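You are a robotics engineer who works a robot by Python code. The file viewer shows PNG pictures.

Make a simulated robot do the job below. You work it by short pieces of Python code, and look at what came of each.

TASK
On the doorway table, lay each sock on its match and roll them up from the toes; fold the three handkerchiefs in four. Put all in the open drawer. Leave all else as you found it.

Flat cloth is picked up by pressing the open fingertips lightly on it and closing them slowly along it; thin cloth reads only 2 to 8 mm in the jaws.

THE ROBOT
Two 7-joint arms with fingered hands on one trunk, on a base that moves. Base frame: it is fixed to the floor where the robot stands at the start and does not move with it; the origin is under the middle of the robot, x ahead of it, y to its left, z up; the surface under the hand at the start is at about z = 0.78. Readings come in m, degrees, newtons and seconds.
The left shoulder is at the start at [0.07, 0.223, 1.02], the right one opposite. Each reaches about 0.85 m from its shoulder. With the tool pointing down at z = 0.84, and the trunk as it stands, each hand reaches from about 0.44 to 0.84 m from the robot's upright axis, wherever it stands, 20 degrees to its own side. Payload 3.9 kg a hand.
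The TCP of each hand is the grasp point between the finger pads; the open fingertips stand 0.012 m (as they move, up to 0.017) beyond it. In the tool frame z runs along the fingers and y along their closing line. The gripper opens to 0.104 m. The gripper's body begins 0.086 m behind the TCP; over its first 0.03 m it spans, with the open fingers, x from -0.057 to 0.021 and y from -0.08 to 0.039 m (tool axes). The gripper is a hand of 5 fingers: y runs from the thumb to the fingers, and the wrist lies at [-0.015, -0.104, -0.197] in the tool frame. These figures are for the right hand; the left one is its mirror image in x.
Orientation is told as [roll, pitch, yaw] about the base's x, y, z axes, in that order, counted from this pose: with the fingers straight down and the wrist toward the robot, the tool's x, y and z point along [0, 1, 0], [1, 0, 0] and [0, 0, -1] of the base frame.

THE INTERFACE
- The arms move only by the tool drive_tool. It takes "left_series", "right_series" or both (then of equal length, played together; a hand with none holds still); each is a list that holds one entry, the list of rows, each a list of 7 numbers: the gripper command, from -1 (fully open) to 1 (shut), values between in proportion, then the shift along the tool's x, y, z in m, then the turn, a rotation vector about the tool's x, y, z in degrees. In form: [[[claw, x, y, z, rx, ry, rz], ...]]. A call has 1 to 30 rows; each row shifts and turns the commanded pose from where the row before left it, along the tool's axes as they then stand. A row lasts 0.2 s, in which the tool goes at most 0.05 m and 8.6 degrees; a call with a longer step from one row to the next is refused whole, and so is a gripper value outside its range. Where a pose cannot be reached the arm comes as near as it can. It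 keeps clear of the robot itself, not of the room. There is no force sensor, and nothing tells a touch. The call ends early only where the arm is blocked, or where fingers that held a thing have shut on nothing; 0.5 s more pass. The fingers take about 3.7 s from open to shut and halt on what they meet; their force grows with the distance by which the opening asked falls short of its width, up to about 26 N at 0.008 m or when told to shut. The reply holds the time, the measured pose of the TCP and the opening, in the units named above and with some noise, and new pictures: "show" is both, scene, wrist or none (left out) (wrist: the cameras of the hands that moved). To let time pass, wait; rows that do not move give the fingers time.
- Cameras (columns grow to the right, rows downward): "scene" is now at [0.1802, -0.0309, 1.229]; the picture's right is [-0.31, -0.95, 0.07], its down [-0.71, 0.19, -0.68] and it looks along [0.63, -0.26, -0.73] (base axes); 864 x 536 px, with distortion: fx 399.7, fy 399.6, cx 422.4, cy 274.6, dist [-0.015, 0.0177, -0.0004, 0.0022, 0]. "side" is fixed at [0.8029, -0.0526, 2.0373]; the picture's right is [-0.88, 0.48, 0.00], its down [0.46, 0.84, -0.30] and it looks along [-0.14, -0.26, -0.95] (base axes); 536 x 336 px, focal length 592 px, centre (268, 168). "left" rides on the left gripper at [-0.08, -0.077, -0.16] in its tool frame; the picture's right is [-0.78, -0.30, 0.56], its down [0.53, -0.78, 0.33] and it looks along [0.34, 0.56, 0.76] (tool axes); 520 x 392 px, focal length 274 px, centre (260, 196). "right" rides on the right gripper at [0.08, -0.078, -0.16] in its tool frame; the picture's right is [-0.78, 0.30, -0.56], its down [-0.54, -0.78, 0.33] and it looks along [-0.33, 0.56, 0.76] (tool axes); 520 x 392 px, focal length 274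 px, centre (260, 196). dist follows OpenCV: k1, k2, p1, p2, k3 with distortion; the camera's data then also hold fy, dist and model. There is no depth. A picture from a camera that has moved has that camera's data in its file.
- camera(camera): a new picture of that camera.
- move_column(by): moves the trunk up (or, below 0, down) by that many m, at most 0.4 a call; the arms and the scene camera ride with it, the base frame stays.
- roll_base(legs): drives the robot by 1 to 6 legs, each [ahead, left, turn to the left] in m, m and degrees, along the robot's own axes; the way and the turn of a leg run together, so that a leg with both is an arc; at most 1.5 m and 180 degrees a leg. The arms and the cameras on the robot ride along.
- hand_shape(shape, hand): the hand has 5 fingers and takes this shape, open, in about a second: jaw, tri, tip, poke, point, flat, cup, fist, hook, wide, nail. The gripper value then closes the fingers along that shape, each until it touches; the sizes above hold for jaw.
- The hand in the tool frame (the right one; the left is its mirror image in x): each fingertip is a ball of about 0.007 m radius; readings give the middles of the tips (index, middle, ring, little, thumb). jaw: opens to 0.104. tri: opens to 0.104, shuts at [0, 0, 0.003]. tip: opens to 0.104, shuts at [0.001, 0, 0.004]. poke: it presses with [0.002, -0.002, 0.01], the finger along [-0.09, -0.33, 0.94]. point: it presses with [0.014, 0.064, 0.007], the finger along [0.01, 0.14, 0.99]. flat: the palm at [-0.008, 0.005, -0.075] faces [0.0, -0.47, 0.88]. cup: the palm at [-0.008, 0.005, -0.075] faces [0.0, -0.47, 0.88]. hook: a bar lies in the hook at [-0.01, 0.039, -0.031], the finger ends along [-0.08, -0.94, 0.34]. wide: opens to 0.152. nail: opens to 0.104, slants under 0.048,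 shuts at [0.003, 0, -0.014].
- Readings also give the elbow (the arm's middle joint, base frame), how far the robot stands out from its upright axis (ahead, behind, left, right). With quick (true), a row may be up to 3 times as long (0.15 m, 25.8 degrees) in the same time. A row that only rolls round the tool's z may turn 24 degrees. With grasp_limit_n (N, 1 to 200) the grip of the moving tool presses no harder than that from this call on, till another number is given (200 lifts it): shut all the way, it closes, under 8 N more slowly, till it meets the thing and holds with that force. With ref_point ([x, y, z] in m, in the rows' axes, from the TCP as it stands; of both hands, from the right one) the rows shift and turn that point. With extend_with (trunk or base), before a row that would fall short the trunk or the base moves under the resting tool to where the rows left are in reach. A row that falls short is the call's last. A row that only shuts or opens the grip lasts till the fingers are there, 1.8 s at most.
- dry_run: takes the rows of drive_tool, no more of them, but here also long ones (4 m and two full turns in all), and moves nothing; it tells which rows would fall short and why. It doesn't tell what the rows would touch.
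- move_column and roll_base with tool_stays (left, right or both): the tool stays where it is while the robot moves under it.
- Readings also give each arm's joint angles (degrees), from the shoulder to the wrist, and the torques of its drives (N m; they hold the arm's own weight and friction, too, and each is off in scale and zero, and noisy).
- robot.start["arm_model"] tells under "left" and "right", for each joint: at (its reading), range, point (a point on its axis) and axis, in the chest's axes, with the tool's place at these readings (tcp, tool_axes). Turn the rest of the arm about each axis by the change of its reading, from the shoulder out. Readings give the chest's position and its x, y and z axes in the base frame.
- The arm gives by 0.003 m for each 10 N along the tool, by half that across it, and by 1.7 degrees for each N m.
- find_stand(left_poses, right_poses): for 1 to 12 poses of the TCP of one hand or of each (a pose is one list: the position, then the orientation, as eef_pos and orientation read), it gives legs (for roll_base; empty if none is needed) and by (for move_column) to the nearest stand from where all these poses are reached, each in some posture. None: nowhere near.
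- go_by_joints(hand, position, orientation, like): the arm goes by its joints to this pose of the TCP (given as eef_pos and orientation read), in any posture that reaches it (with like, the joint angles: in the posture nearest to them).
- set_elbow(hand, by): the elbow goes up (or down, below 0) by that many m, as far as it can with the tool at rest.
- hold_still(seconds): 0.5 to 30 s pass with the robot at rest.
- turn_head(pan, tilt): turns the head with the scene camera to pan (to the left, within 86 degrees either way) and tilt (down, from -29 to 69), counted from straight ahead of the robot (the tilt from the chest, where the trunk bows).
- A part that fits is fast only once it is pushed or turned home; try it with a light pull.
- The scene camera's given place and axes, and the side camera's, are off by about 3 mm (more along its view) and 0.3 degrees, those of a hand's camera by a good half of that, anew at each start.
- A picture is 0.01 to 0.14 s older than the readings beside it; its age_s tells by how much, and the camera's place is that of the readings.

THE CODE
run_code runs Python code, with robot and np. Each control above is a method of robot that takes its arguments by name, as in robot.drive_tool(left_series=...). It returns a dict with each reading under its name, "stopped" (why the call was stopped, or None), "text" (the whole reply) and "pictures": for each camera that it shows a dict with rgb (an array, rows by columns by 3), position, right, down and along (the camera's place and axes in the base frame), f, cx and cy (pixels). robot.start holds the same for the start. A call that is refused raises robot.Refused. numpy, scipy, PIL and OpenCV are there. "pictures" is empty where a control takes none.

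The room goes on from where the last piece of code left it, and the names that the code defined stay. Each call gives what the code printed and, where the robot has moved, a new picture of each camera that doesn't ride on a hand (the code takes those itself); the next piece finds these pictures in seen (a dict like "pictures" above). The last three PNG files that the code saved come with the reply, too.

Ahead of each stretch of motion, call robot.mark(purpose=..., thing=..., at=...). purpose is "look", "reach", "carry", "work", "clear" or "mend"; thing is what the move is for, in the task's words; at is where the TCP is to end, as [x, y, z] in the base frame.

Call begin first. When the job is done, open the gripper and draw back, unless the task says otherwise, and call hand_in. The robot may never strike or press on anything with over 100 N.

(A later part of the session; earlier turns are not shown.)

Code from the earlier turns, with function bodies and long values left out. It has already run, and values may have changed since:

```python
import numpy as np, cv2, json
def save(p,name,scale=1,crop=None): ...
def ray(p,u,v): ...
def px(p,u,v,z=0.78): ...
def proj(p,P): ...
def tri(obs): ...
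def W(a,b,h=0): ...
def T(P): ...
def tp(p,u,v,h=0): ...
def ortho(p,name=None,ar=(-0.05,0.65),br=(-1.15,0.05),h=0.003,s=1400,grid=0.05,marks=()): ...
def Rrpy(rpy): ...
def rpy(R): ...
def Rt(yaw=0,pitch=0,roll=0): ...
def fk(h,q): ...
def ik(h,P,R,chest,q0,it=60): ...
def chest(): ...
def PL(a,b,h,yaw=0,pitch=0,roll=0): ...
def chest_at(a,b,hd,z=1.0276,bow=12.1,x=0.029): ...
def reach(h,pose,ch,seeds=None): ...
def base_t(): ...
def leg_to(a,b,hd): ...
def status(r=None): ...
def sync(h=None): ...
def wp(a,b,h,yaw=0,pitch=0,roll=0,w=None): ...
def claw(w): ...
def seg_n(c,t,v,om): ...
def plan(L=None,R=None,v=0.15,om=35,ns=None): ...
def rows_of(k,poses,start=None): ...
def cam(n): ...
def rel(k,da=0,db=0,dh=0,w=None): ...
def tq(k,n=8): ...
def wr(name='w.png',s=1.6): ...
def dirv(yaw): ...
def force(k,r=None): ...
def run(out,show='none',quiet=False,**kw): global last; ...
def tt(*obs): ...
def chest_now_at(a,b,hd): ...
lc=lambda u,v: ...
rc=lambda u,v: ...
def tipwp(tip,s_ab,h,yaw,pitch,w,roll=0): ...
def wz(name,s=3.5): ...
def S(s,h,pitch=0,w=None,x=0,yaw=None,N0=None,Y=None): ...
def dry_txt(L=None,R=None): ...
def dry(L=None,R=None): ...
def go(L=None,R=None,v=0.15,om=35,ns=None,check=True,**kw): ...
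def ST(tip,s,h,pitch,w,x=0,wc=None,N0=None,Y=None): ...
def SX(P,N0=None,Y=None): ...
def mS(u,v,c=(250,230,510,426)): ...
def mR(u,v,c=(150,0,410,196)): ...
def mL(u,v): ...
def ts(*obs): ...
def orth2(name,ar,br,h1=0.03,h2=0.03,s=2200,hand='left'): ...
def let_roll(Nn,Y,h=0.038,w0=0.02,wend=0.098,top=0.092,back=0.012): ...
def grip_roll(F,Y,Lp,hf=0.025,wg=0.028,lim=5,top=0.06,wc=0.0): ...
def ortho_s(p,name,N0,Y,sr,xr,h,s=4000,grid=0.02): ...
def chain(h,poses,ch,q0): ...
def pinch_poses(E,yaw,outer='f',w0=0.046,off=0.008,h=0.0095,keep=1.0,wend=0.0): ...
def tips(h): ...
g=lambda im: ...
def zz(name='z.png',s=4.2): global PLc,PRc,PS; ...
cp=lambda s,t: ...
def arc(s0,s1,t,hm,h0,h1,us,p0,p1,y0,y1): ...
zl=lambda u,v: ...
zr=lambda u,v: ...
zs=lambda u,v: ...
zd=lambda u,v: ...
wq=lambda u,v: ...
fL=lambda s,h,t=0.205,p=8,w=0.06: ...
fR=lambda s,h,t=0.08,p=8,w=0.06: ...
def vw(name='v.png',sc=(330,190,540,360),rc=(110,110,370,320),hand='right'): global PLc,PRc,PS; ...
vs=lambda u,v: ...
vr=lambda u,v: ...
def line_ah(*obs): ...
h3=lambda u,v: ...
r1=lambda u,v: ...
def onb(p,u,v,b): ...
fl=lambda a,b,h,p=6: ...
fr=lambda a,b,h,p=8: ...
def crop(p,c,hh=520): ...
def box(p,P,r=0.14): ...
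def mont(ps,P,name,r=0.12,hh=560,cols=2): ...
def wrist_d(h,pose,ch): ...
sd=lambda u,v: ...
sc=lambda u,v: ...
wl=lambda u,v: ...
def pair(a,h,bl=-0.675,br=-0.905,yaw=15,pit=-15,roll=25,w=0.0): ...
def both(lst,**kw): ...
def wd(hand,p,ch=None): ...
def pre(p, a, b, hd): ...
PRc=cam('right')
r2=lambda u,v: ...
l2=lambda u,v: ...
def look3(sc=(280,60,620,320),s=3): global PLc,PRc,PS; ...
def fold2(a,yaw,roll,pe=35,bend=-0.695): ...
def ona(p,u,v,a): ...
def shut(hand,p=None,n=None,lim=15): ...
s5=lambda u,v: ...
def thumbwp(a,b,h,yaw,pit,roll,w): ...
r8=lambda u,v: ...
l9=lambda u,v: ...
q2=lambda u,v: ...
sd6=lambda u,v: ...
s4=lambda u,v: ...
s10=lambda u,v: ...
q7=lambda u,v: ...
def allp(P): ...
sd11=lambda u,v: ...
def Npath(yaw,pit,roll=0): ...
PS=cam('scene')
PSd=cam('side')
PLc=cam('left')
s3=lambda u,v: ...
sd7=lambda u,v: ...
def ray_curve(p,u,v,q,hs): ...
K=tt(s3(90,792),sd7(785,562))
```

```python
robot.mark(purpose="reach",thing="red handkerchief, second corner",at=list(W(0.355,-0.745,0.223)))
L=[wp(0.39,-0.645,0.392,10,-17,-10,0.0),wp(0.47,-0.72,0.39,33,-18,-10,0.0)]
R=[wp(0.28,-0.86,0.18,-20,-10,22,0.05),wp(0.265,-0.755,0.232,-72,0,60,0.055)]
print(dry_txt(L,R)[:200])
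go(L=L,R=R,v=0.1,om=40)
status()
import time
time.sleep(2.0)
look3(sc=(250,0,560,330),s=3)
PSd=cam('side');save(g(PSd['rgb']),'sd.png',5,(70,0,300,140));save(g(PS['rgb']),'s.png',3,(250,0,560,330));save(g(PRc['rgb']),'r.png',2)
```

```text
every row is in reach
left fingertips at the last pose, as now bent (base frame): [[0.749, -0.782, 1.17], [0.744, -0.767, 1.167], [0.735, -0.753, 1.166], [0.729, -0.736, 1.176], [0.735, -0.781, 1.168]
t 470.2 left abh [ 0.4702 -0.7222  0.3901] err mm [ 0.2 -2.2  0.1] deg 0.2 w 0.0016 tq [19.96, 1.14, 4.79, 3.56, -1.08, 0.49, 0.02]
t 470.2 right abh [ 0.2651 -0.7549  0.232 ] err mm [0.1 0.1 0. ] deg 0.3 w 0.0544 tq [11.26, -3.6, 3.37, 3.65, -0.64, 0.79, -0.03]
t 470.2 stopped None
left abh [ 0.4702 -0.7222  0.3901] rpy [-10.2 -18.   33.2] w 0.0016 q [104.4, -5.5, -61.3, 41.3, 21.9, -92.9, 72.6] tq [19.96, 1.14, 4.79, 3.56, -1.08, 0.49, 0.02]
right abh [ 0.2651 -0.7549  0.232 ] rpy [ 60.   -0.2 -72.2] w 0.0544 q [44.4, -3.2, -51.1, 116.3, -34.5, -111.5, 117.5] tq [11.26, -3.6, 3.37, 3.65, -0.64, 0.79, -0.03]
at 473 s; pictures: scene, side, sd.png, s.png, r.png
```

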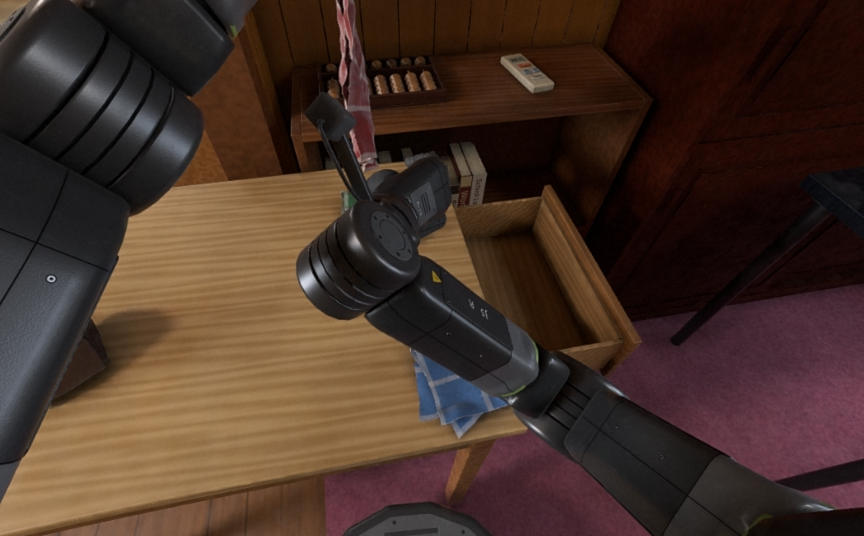

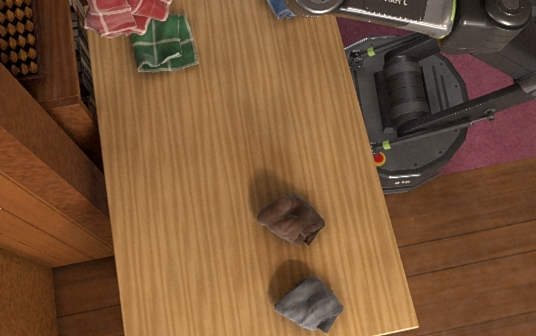

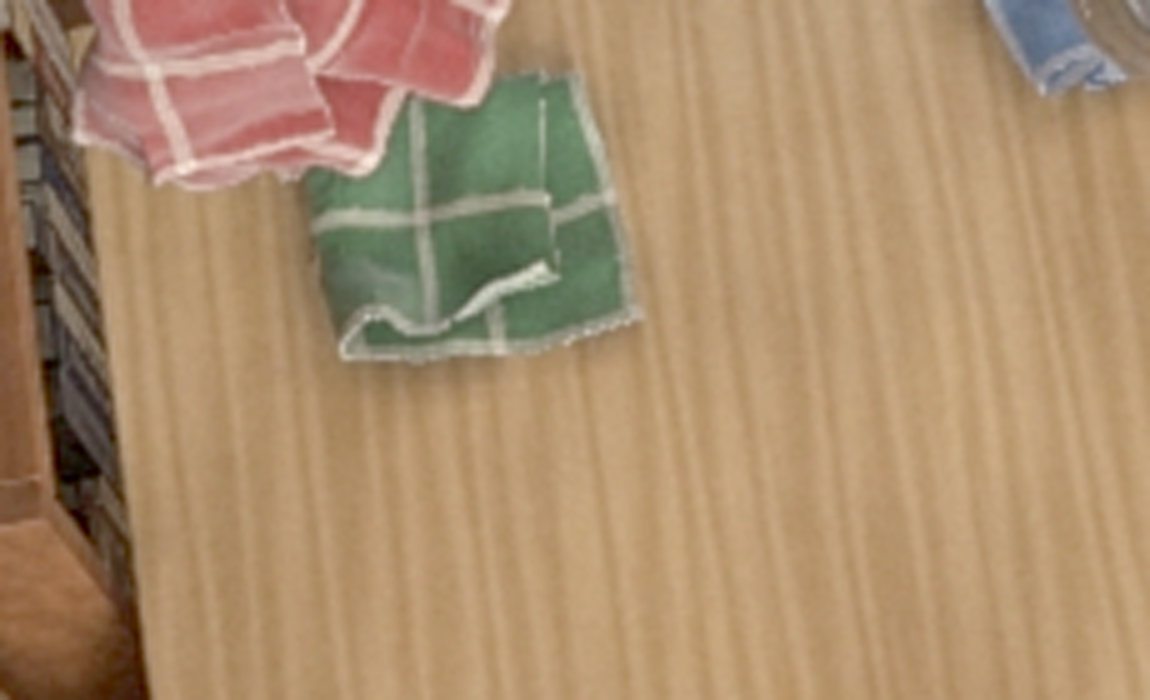

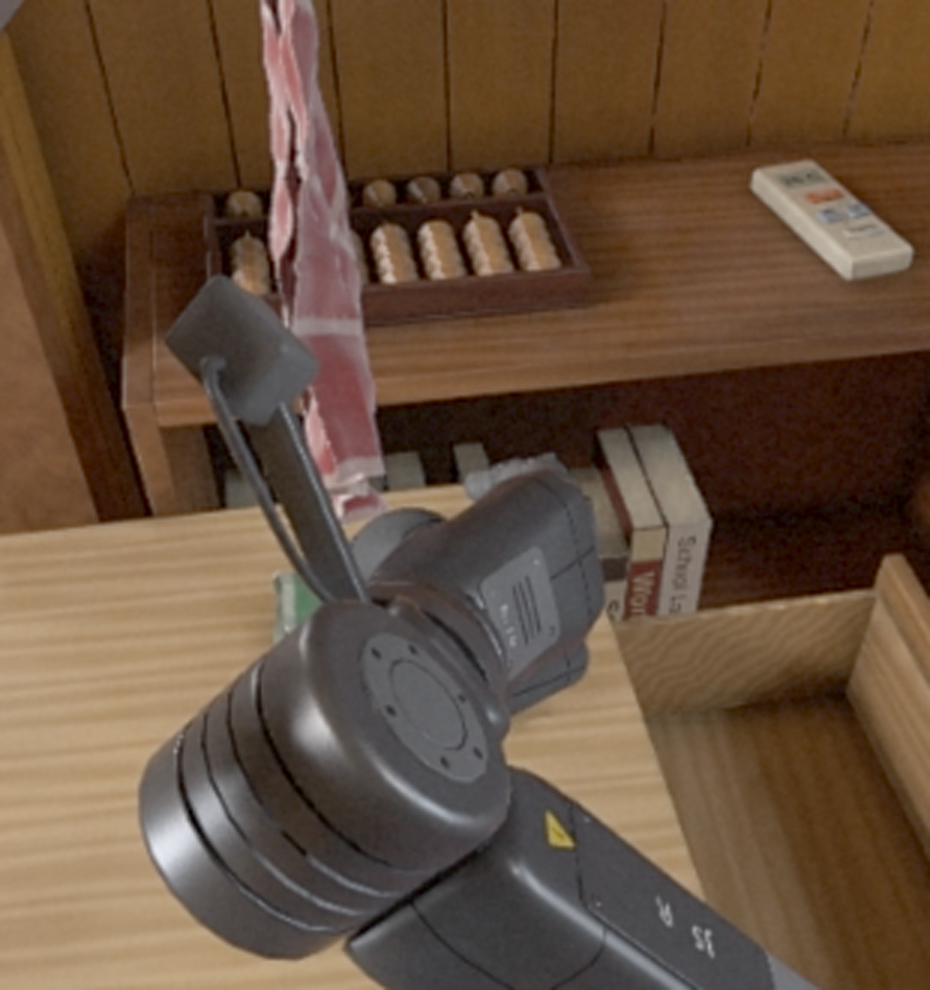

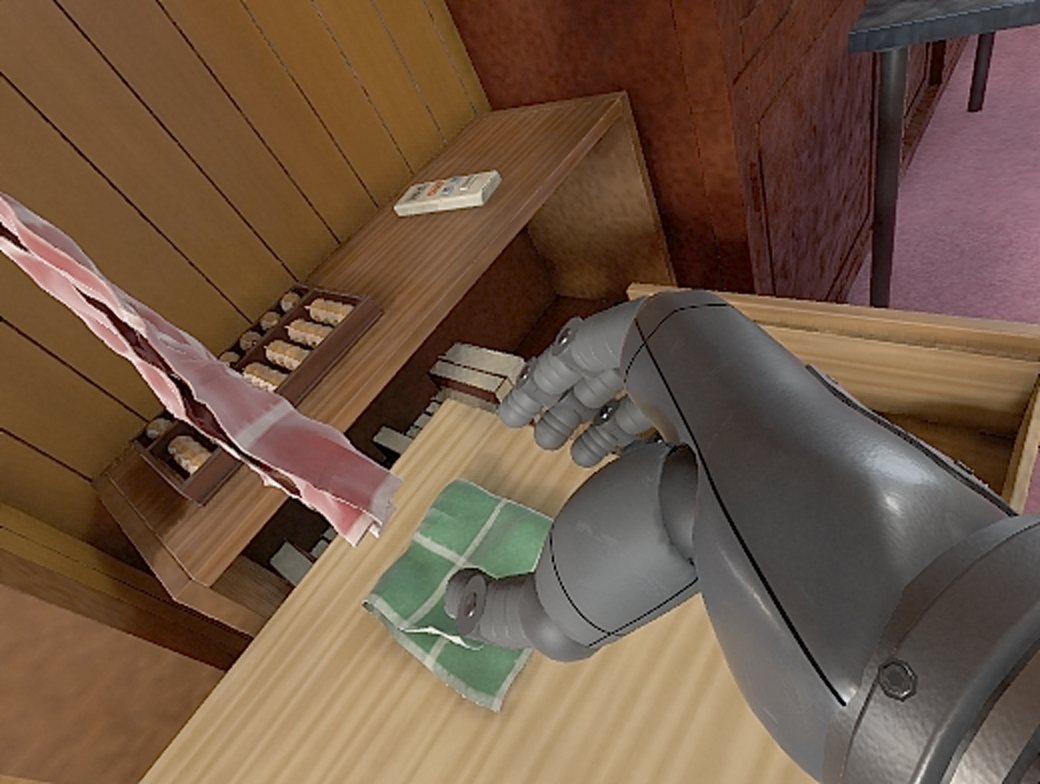

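```python
PS=cam('scene');PLc=cam('left');PRc=cam('right')
save(g(PS['rgb']),'s.png',9,(325,80,415,190));save(g(PLc['rgb']),'l.png',2);save(g(PRc['rgb']),'r.png',8,(90,170,220,290))
Kp=np.array([0.327,-0.742,0.22])
print((proj(PS,W(*Kp))-[325,80])*9,(proj(PRc,W(*Kp))-[90,170])*8,proj(PLc,W(*Kp))*2,T(np.array(PS['position'])),T(np.array(PRc['position'])),T(np.array(PLc['position'])))
```

```text
[434.41097618 690.18262094] [879.62092576 582.85188393] [ 661.88988441 1071.27552931] [-0.1354835  -0.71859966  0.5533    ] [ 0.14789465 -0.71082644  0.3819    ] [ 0.39114875 -0.83418807  0.5301    ]
at 475 s; pictures: s.png, l.png, r.png
```

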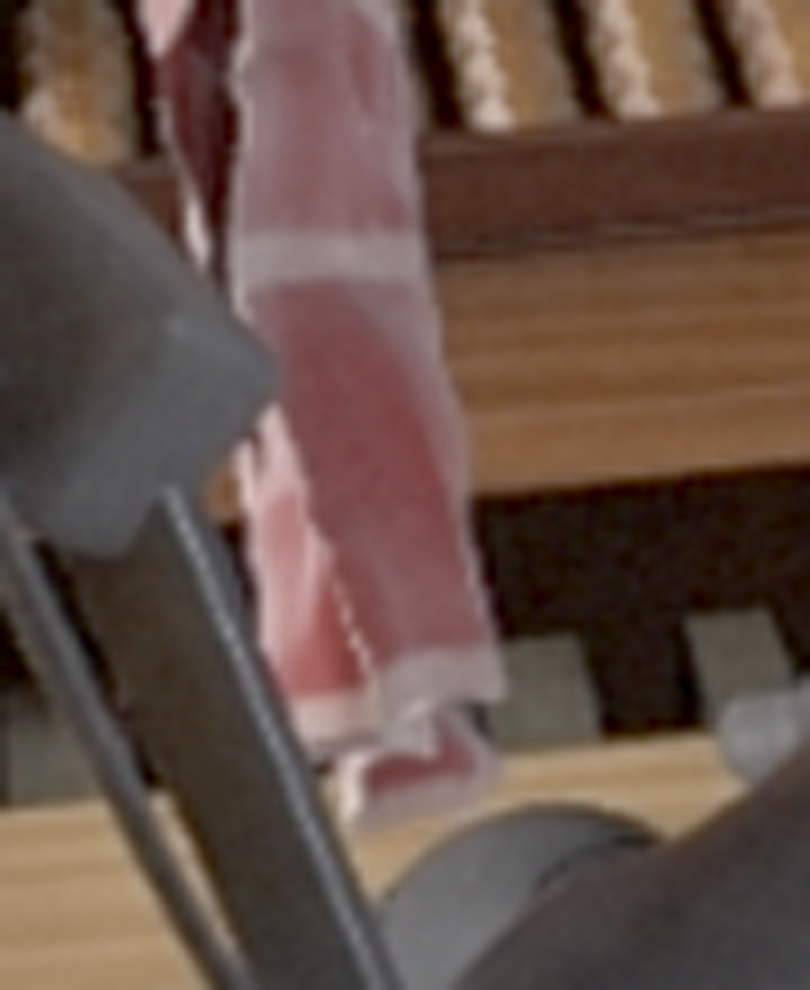

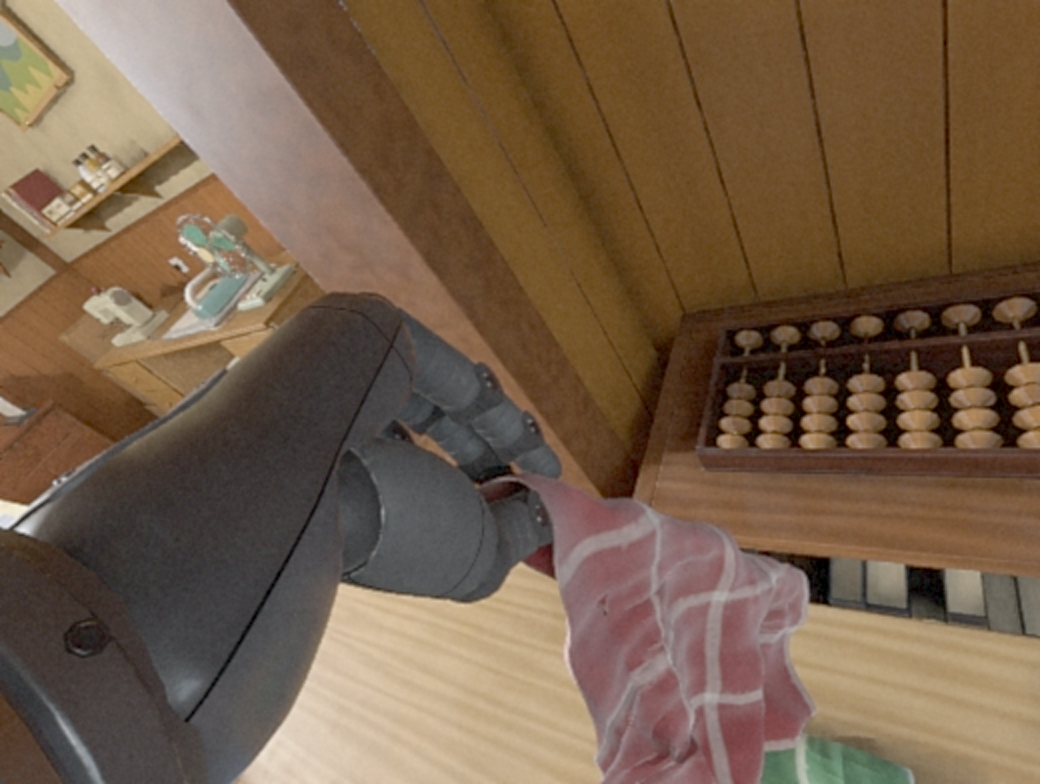

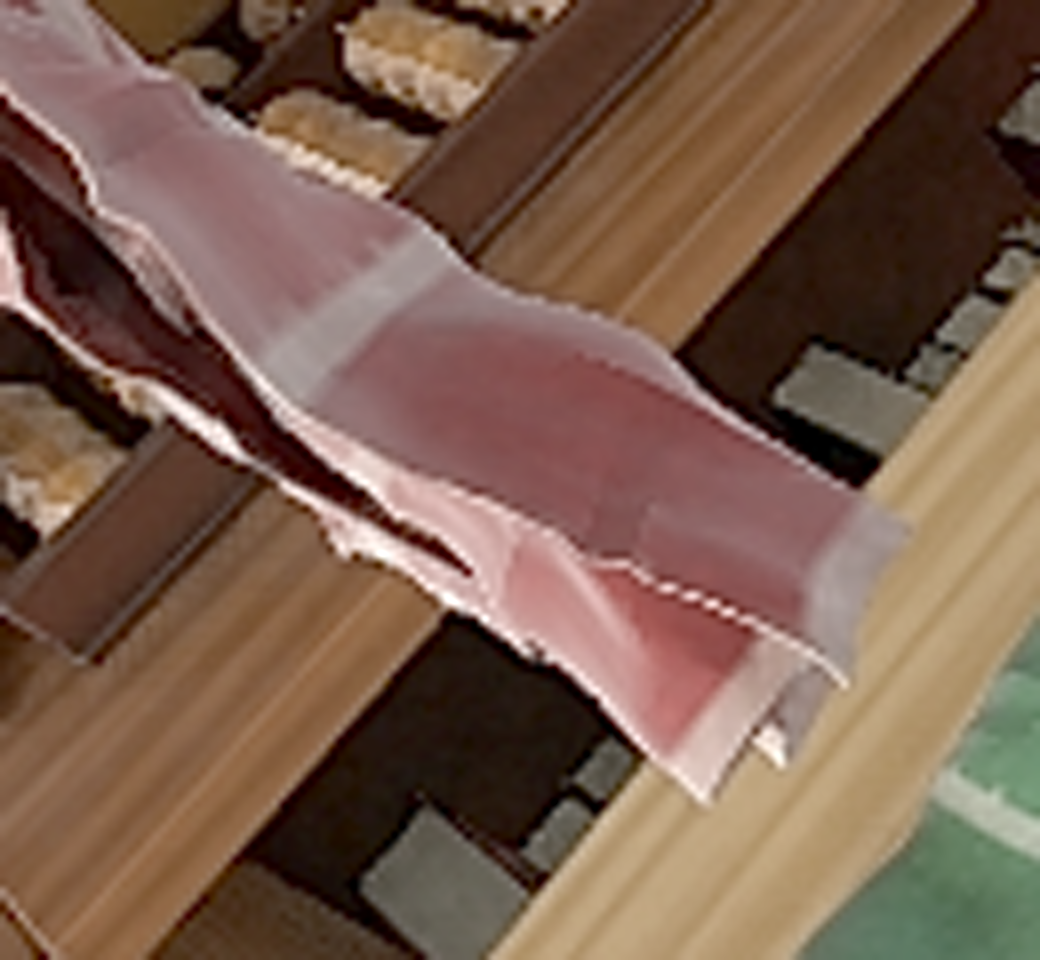

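```python
def raypt(p,u,v,P):
    o=T(np.array(p['position']));d=np.array(tp(p,u,v,0.0))-o;d/=np.linalg.norm(d)
    return o+d*np.dot(P-o,d)
dy=np.radians(45.2);Rm=np.array([[np.cos(dy),-np.sin(dy)],[np.sin(dy),np.cos(dy)]])
def pred(P):
    r=np.array(P)-np.array([0.3003,-0.5818,0.3896]);return np.array([*(np.array([0.4702,-0.7222])+Rm@r[:2]),0.3901+r[2]])
Kp=pred(K);print(Kp)
r8=lambda u,v:(PRc,90+u/8,170+v/8);s9=lambda u,v:(PS,325+u/9,80+v/9)
print(raypt(*r8(845,685),Kp),raypt(*s9(385,735),Kp));tt(r8(845,685),s9(385,735))
print('line3');L3=tt(r8(280,395),s9(232,258));print(pred((0.21,-0.52,0.27)))
print('bend');tt(r8(908,532),s9(503,690));print(pred((0.195,-0.52,0.195)))
# line-3 to corner must be about 0.068
for s in (-0.02,-0.01,0,0.01,0.02):
    o=T(np.array(PRc['position']));k=raypt(*r8(845,685),Kp);d=(k-o)/np.linalg.norm(k-o);print(s,np.round(k+s*d,4),np.linalg.norm(k+s*d-np.array([0.4702,-0.7222,0.3901])))
print('line2 edge');tt(r8(95,205)[0:1]+(90+ -150/8,170+-90/8),l2(605,762)) if False else None
```

```text
[ 0.32764015 -0.74290638  0.22025604]
[ 0.32536369 -0.7315736   0.2163944 ] [ 0.32410923 -0.73369988  0.21504749]
[ 0.3399 -0.7337  0.2031] [0.5 0.5]
line3
[ 0.4182 -0.7224  0.2386] [1.9 1.9]
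[ 0.36272006 -0.74272784  0.2705    ]
bend
[ 0.3511 -0.7535  0.2005] [0.9 0.9]
[ 0.35215055 -0.7533714   0.1955    ]
-0.02 [ 0.3108 -0.7299  0.23  ] 0.22606850860857408
-0.01 [ 0.3181 -0.7307  0.2232] 0.22599339134824384
0 [ 0.3254 -0.7316  0.2164] 0.2263604543237534
0.01 [ 0.3327 -0.7324  0.2096] 0.22716755408779574
0.02 [ 0.3399 -0.7333  0.2028] 0.228410026003254
line2 edge
at 475 s; pictures: none, as the robot has not moved
```

```python
R=[wp(0.351,-0.741,0.222,-78,-10,60,0.05)]
print(dry_txt(None,R)[:100])
go(R=R,v=0.08)
look3(sc=(300,40,480,230),s=5)
save(g(PS['rgb']),'s.png',5,(300,40,480,230));save(g(PRc['rgb']),'r.png',5,(150,130,350,330))
```

```text
every row is in reach
right fingertips at the last pose, as now bent (base frame): [[0.622, -0.796, 
t 476.8 right abh [ 0.351  -0.7409  0.2221] err mm [0.  0.1 0.1] deg 0.2 w 0.05 tq [14.21, -3.04, 5.46, 3.54, -1.02, 0.29, -0.03]
at 477 s; pictures: scene, side, l.png, s.png, r.png
```

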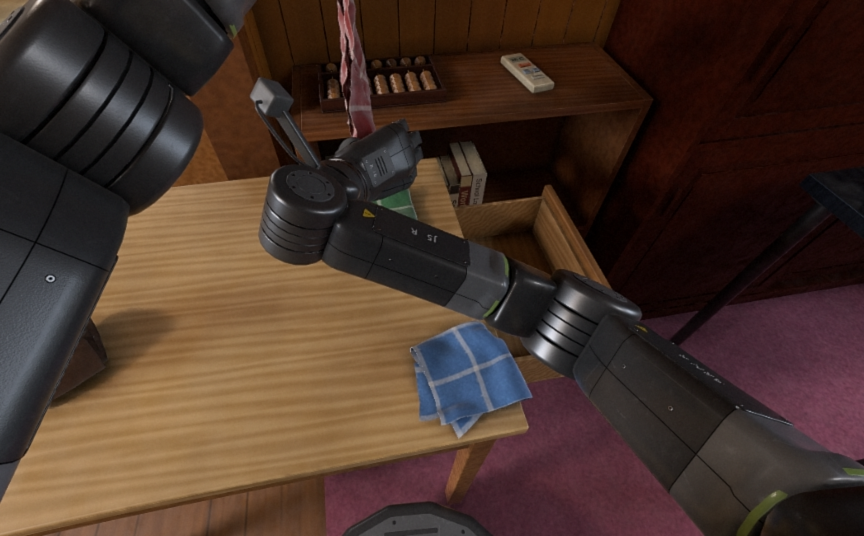

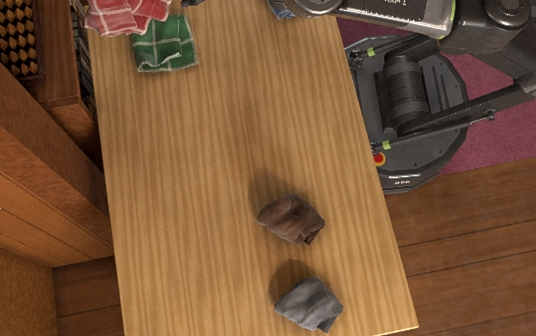

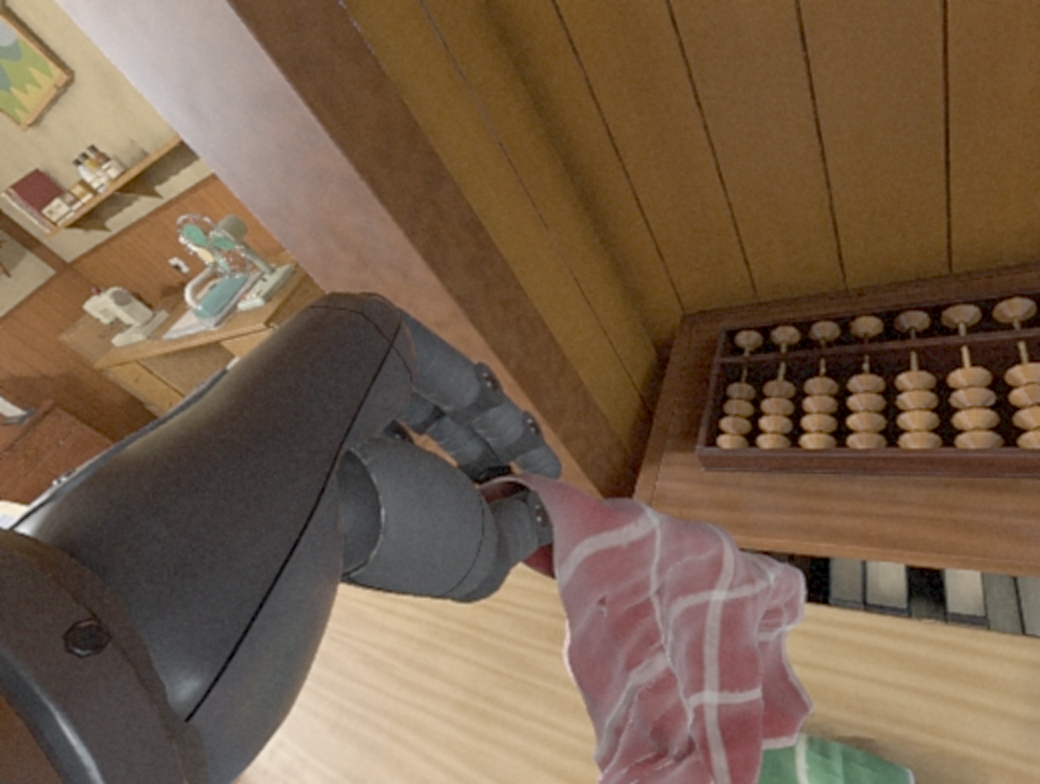

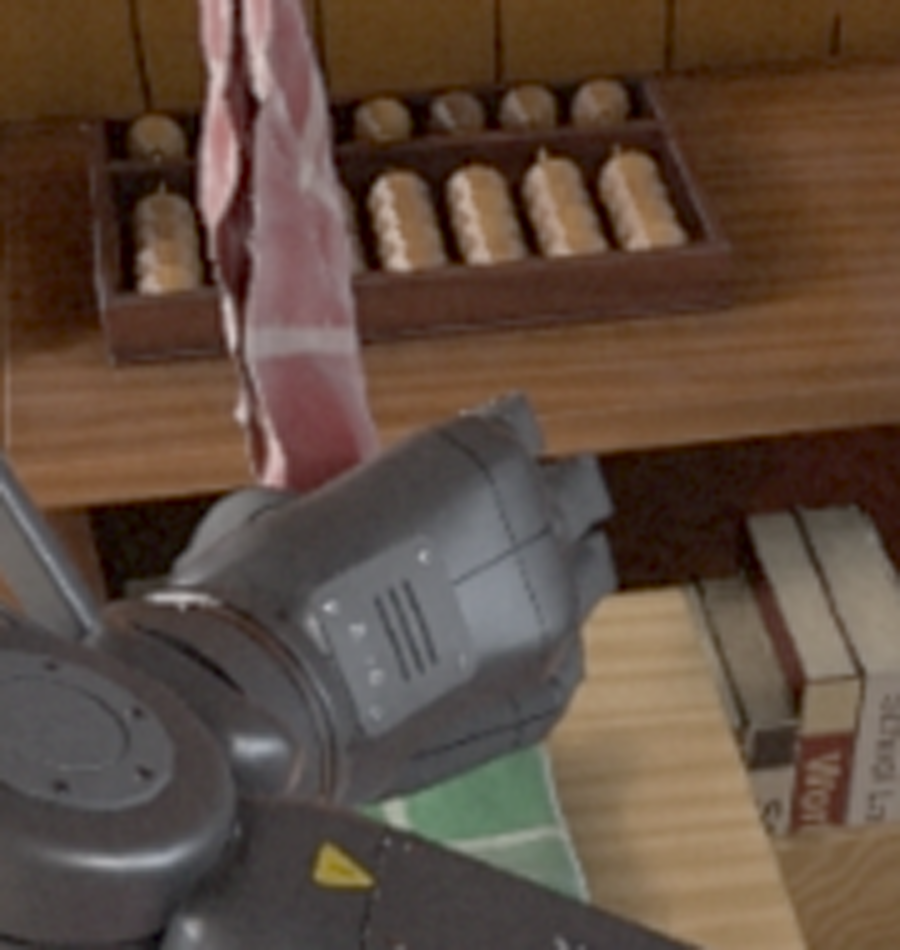

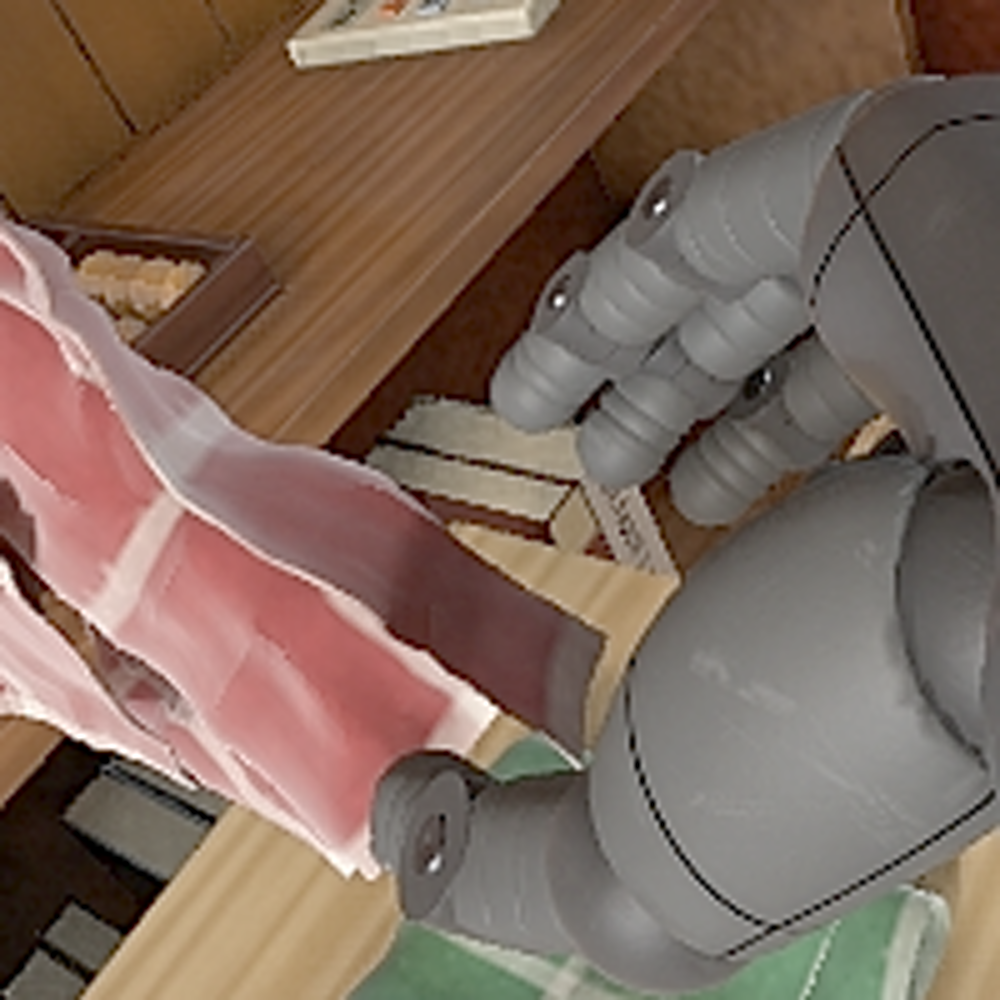

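```python
def two(o1,P1,p,u,v):
    o2=T(np.array(p['position']));d2=np.array(tp(p,u,v,0.0))-o2;d2/=np.linalg.norm(d2)
    d1=np.array(P1)-o1;d1/=np.linalg.norm(d1)
    A=np.array([d1,-d2]).T;s=np.linalg.lstsq(A,o2-o1,rcond=None)[0]
    X1=o1+s[0]*d1;X2=o2+s[1]*d2;return (X1+X2)/2,np.linalg.norm(X1-X2)
o1=np.array([0.14789465,-0.71082644,0.3819])
r5=lambda u,v:(PRc,150+u/5,130+v/5)
K2,e=two(o1,(0.32536,-0.73157,0.21639),*r5(590,767));print(K2,e)
B2,e=two(o1,(0.3511,-0.7535,0.2005),*r5(607,635));print(B2,e)
L2,e=two(o1,(0.4182,-0.7224,0.2386),*r5(180,495));print(L2,e)
u=L2-K2;v=B2-K2;print(np.linalg.norm(u),np.linalg.norm(v));u/=np.linalg.norm(u);v/=np.linalg.norm(v);print(u@v,K2+0.02*u+0.02*v)
```

```text
[ 0.34587078 -0.73311417  0.19558331] 0.0031005254455640113
[ 0.35597796 -0.754166    0.19521227] 0.0016581598639164735
[ 0.38039974 -0.72025805  0.25704696] 0.0030223382729030234
0.07166107546996696 0.0233553524170679
0.033185005761375966 [ 0.36416265 -0.74755355  0.21241956]
at 477 s; pictures: none, as the robot has not moved
```

```python
go(R=[wp(0.364,-0.744,0.213,-80,-12,60,0.03)],ns=[5])
p1=cam('right')
shut('right')
status()
PRc=cam('right');save(np.hstack([g(p1['rgb'])[130:330,150:350],g(PRc['rgb'])[130:330,150:350]]),'r.png',4)
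```

```text
t 478.3 right abh [ 0.3641 -0.7446  0.2127] err mm [ 0.1 -0.6 -0.3] deg 0.3 w 0.0292 tq [14.55, -3.58, 5.21, 3.12, -1.15, 0.24, -0.03]
t 480.5 right abh [ 0.364  -0.7445  0.2127] err mm [ 0.  -0.5 -0.3] deg 0.2 w 0.0104 tq [14.77, -3.05, 5.29, 2.98, -1.1, 0.26, 0.01]
t 480.5 stopped None
left abh [ 0.4702 -0.722   0.3898] rpy [-10.2 -18.   33.2] w 0.0016 q [104.3, -5.4, -61.2, 41.6, 21.9, -93.0, 72.6] tq [20.55, 0.86, 4.62, 3.3, -1.01, 0.6, -0.03]
right abh [ 0.364  -0.7445  0.2127] rpy [ 60.  -12.1 -80.2] w 0.0104 q [64.7, -1.8, -68.1, 86.3, -22.3, -109.0, 137.5] tq [14.77, -3.05, 5.29, 2.98, -1.1, 0.26, 0.01]
at 480 s; pictures: scene, side, r.png
```

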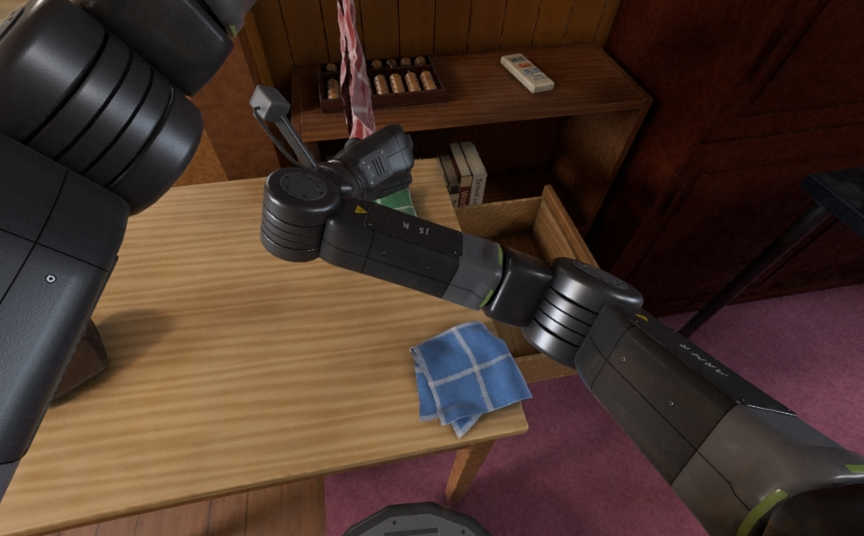

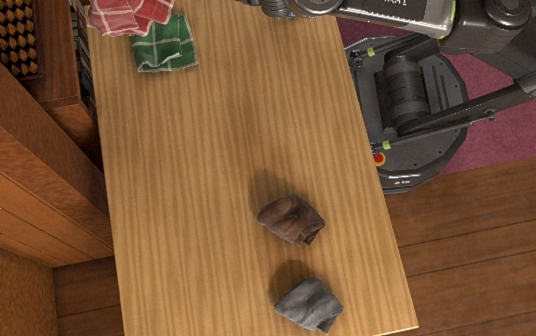

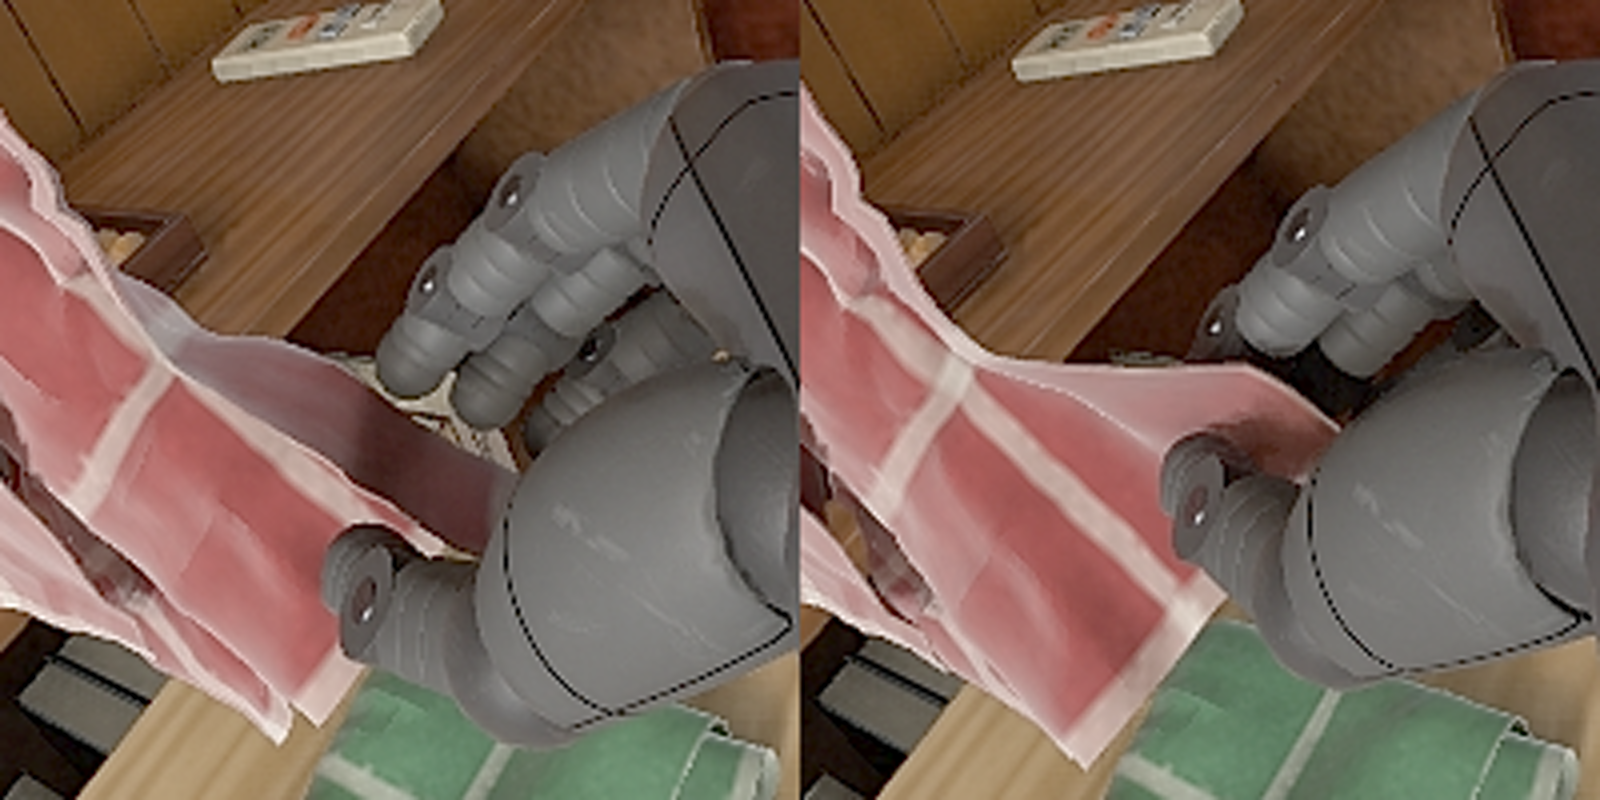

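```python
B=(-0.32,-0.70,-5.6)
pl,pr=pair(0.225,0.33,bl=-0.688,br=-0.912)
pl,pr=pre(pl,*B),pre(pr,*B)
print(T(pl[0]),T(pr[0]))
L=[wp(0.41,-0.69,0.375,12,-17,-15,0.0),pl]
R=[wp(0.325,-0.835,0.255,-35,-14,45,0.0),pr]
L2,R2=both([dict(a=0.20,h=0.24),dict(a=0.33,h=0.135,pit=-28),dict(a=0.21,h=0.03,pit=-35,roll=15)],bl=-0.688,br=-0.912)
print(dry_txt(L+[pre(p,*B) for p in L2],R+[pre(p,*B) for p in R2])[:300])
robot.mark(purpose="work",thing="red handkerchief, spread by two corners",at=list(pr[0]))
go(L=L,R=R,v=0.11,om=35)
status()
look3(sc=(250,0,600,330),s=3)
save(g(PS['rgb']),'s.png',3,(250,0,600,330))
```

```text
[ 0.30369565 -0.68668519  0.33      ] [ 0.3040866  -0.91068485  0.33      ]
every row is in reach
left fingertips at the last pose, as now bent (base frame): [[0.58, -0.703, 0.813], [0.588, -0.69, 0.809], [0.595, -0.675, 0.805], [0.602, -0.657, 0.812], [0.573, -0.693, 0.807]]
right fingertips at the last pose, as now bent (base frame): [[0.518, -0.898, 0.814], [0.52, -0.916
t 484.7 left abh [ 0.3037 -0.6892  0.3301] err mm [-0.  -2.5  0.1] deg 0.3 w 0.0016 tq [16.6, 0.5, 6.95, 2.11, -0.58, 0.92, 0.0]
t 484.7 right abh [ 0.3034 -0.9114  0.3302] err mm [-0.7 -0.8  0.2] deg 0.4 w 0.01 tq [13.74, 1.56, 7.81, 0.82, -0.01, 1.0, 0.08]
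t 484.7 stopped None
left abh [ 0.3037 -0.6892  0.3301] rpy [-24.9 -15.3 -15. ] w 0.0016 q [75.1, 32.2, -39.9, 108.7, 55.9, -81.0, 54.0] tq [16.6, 0.5, 6.95, 2.11, -0.58, 0.92, 0.0]
right abh [ 0.3034 -0.9114  0.3302] rpy [ 25.3 -15.1  14.7] w 0.01 q [82.9, 48.8, -50.7, 96.0, 86.0, -63.7, 28.0] tq [13.74, 1.56, 7.81, 0.82, -0.01, 1.0, 0.08]
at 485 s; pictures: scene, side, l.png, r.png, s.png
```

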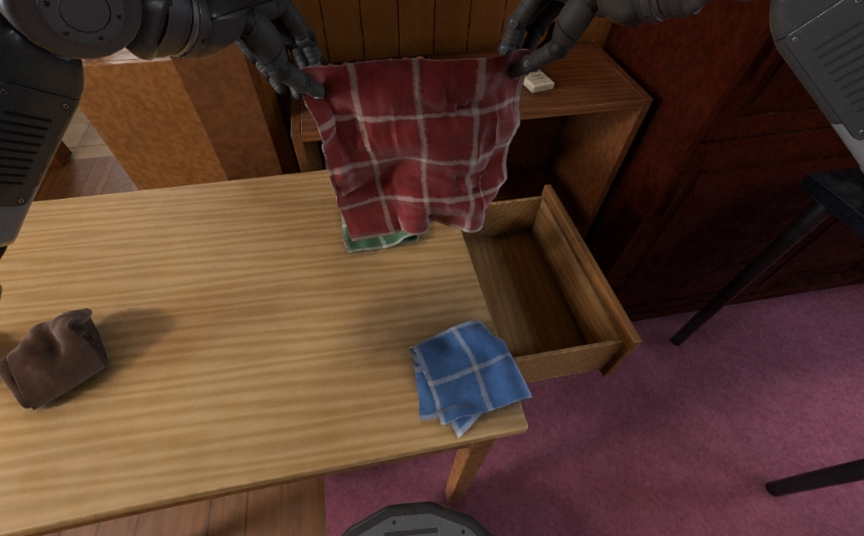

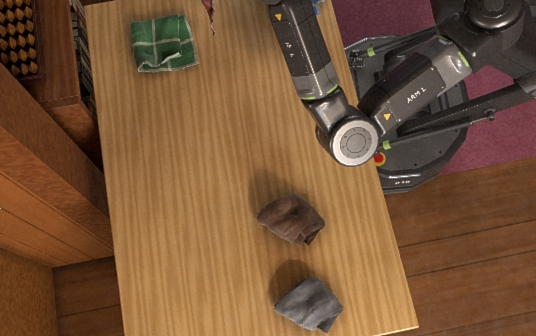

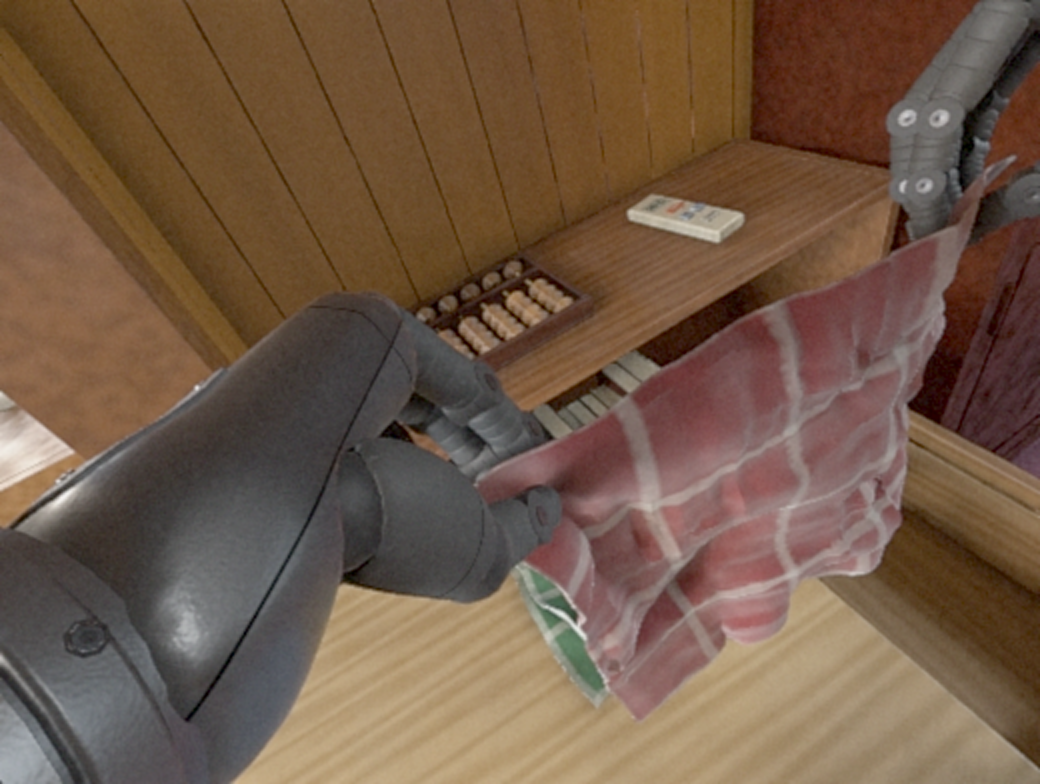

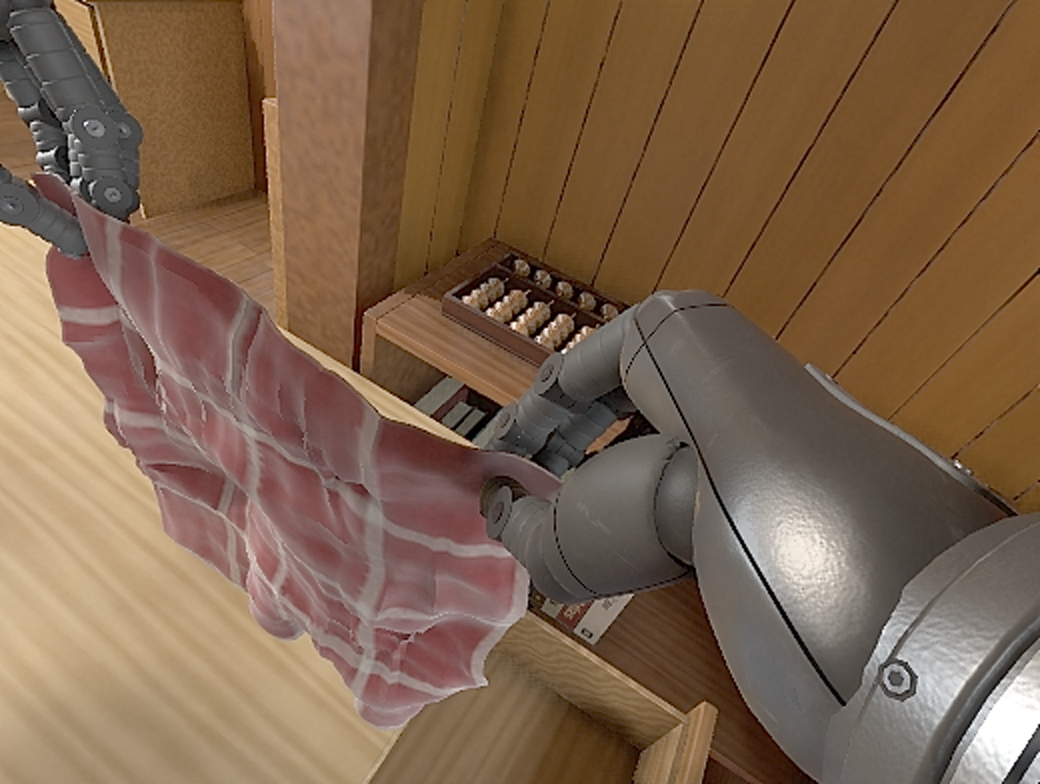

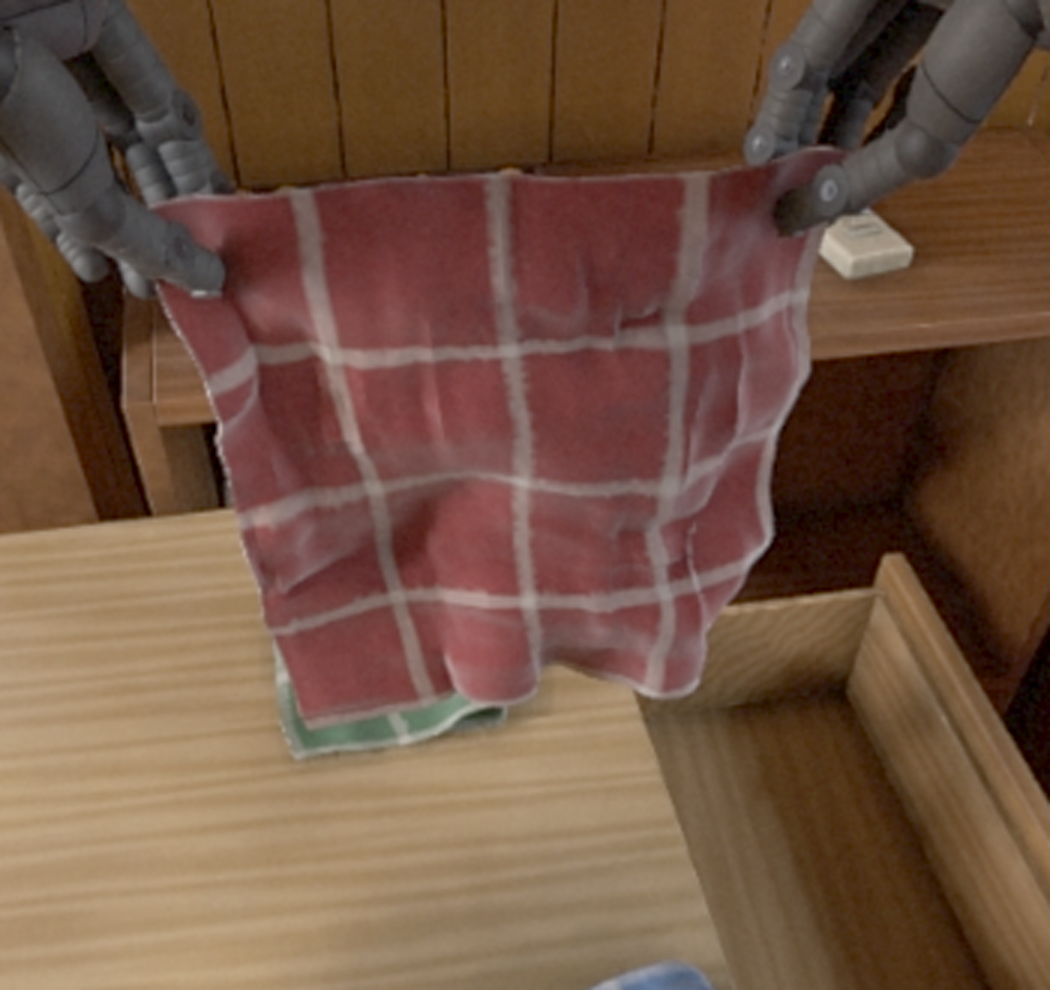

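```python
robot.mark(purpose="carry",thing="red handkerchief, over its folding place",at=list(W(0.225,-0.80,0.33)))
last=robot.roll_base(legs=[leg_to(*B)]); sync()
print(base_t());status()
time.sleep(1.5)
look3(sc=(250,0,600,330),s=3)
PSd=cam('side');save(g(PS['rgb']),'s.png',3,(250,0,600,330))
```

```text
[-0.3236017  -0.69927341 -5.8       ]
t 486.5 stopped None
left abh [ 0.2265 -0.6905  0.3294] rpy [-24.8 -15.2 -15.1] w 0.0016 q [75.1, 32.1, -39.9, 108.5, 55.9, -81.0, 53.9] tq [16.16, 0.58, 7.15, 2.79, -0.46, 0.96, 0.0]
right abh [ 0.2261 -0.9131  0.3291] rpy [ 25.3 -15.1  14.5] w 0.01 q [82.9, 48.7, -50.7, 95.8, 85.9, -63.7, 27.9] tq [14.12, 1.14, 7.42, 1.04, 0.16, 0.97, 0.07]
at 489 s; pictures: scene, side, l.png, r.png, s.png
```

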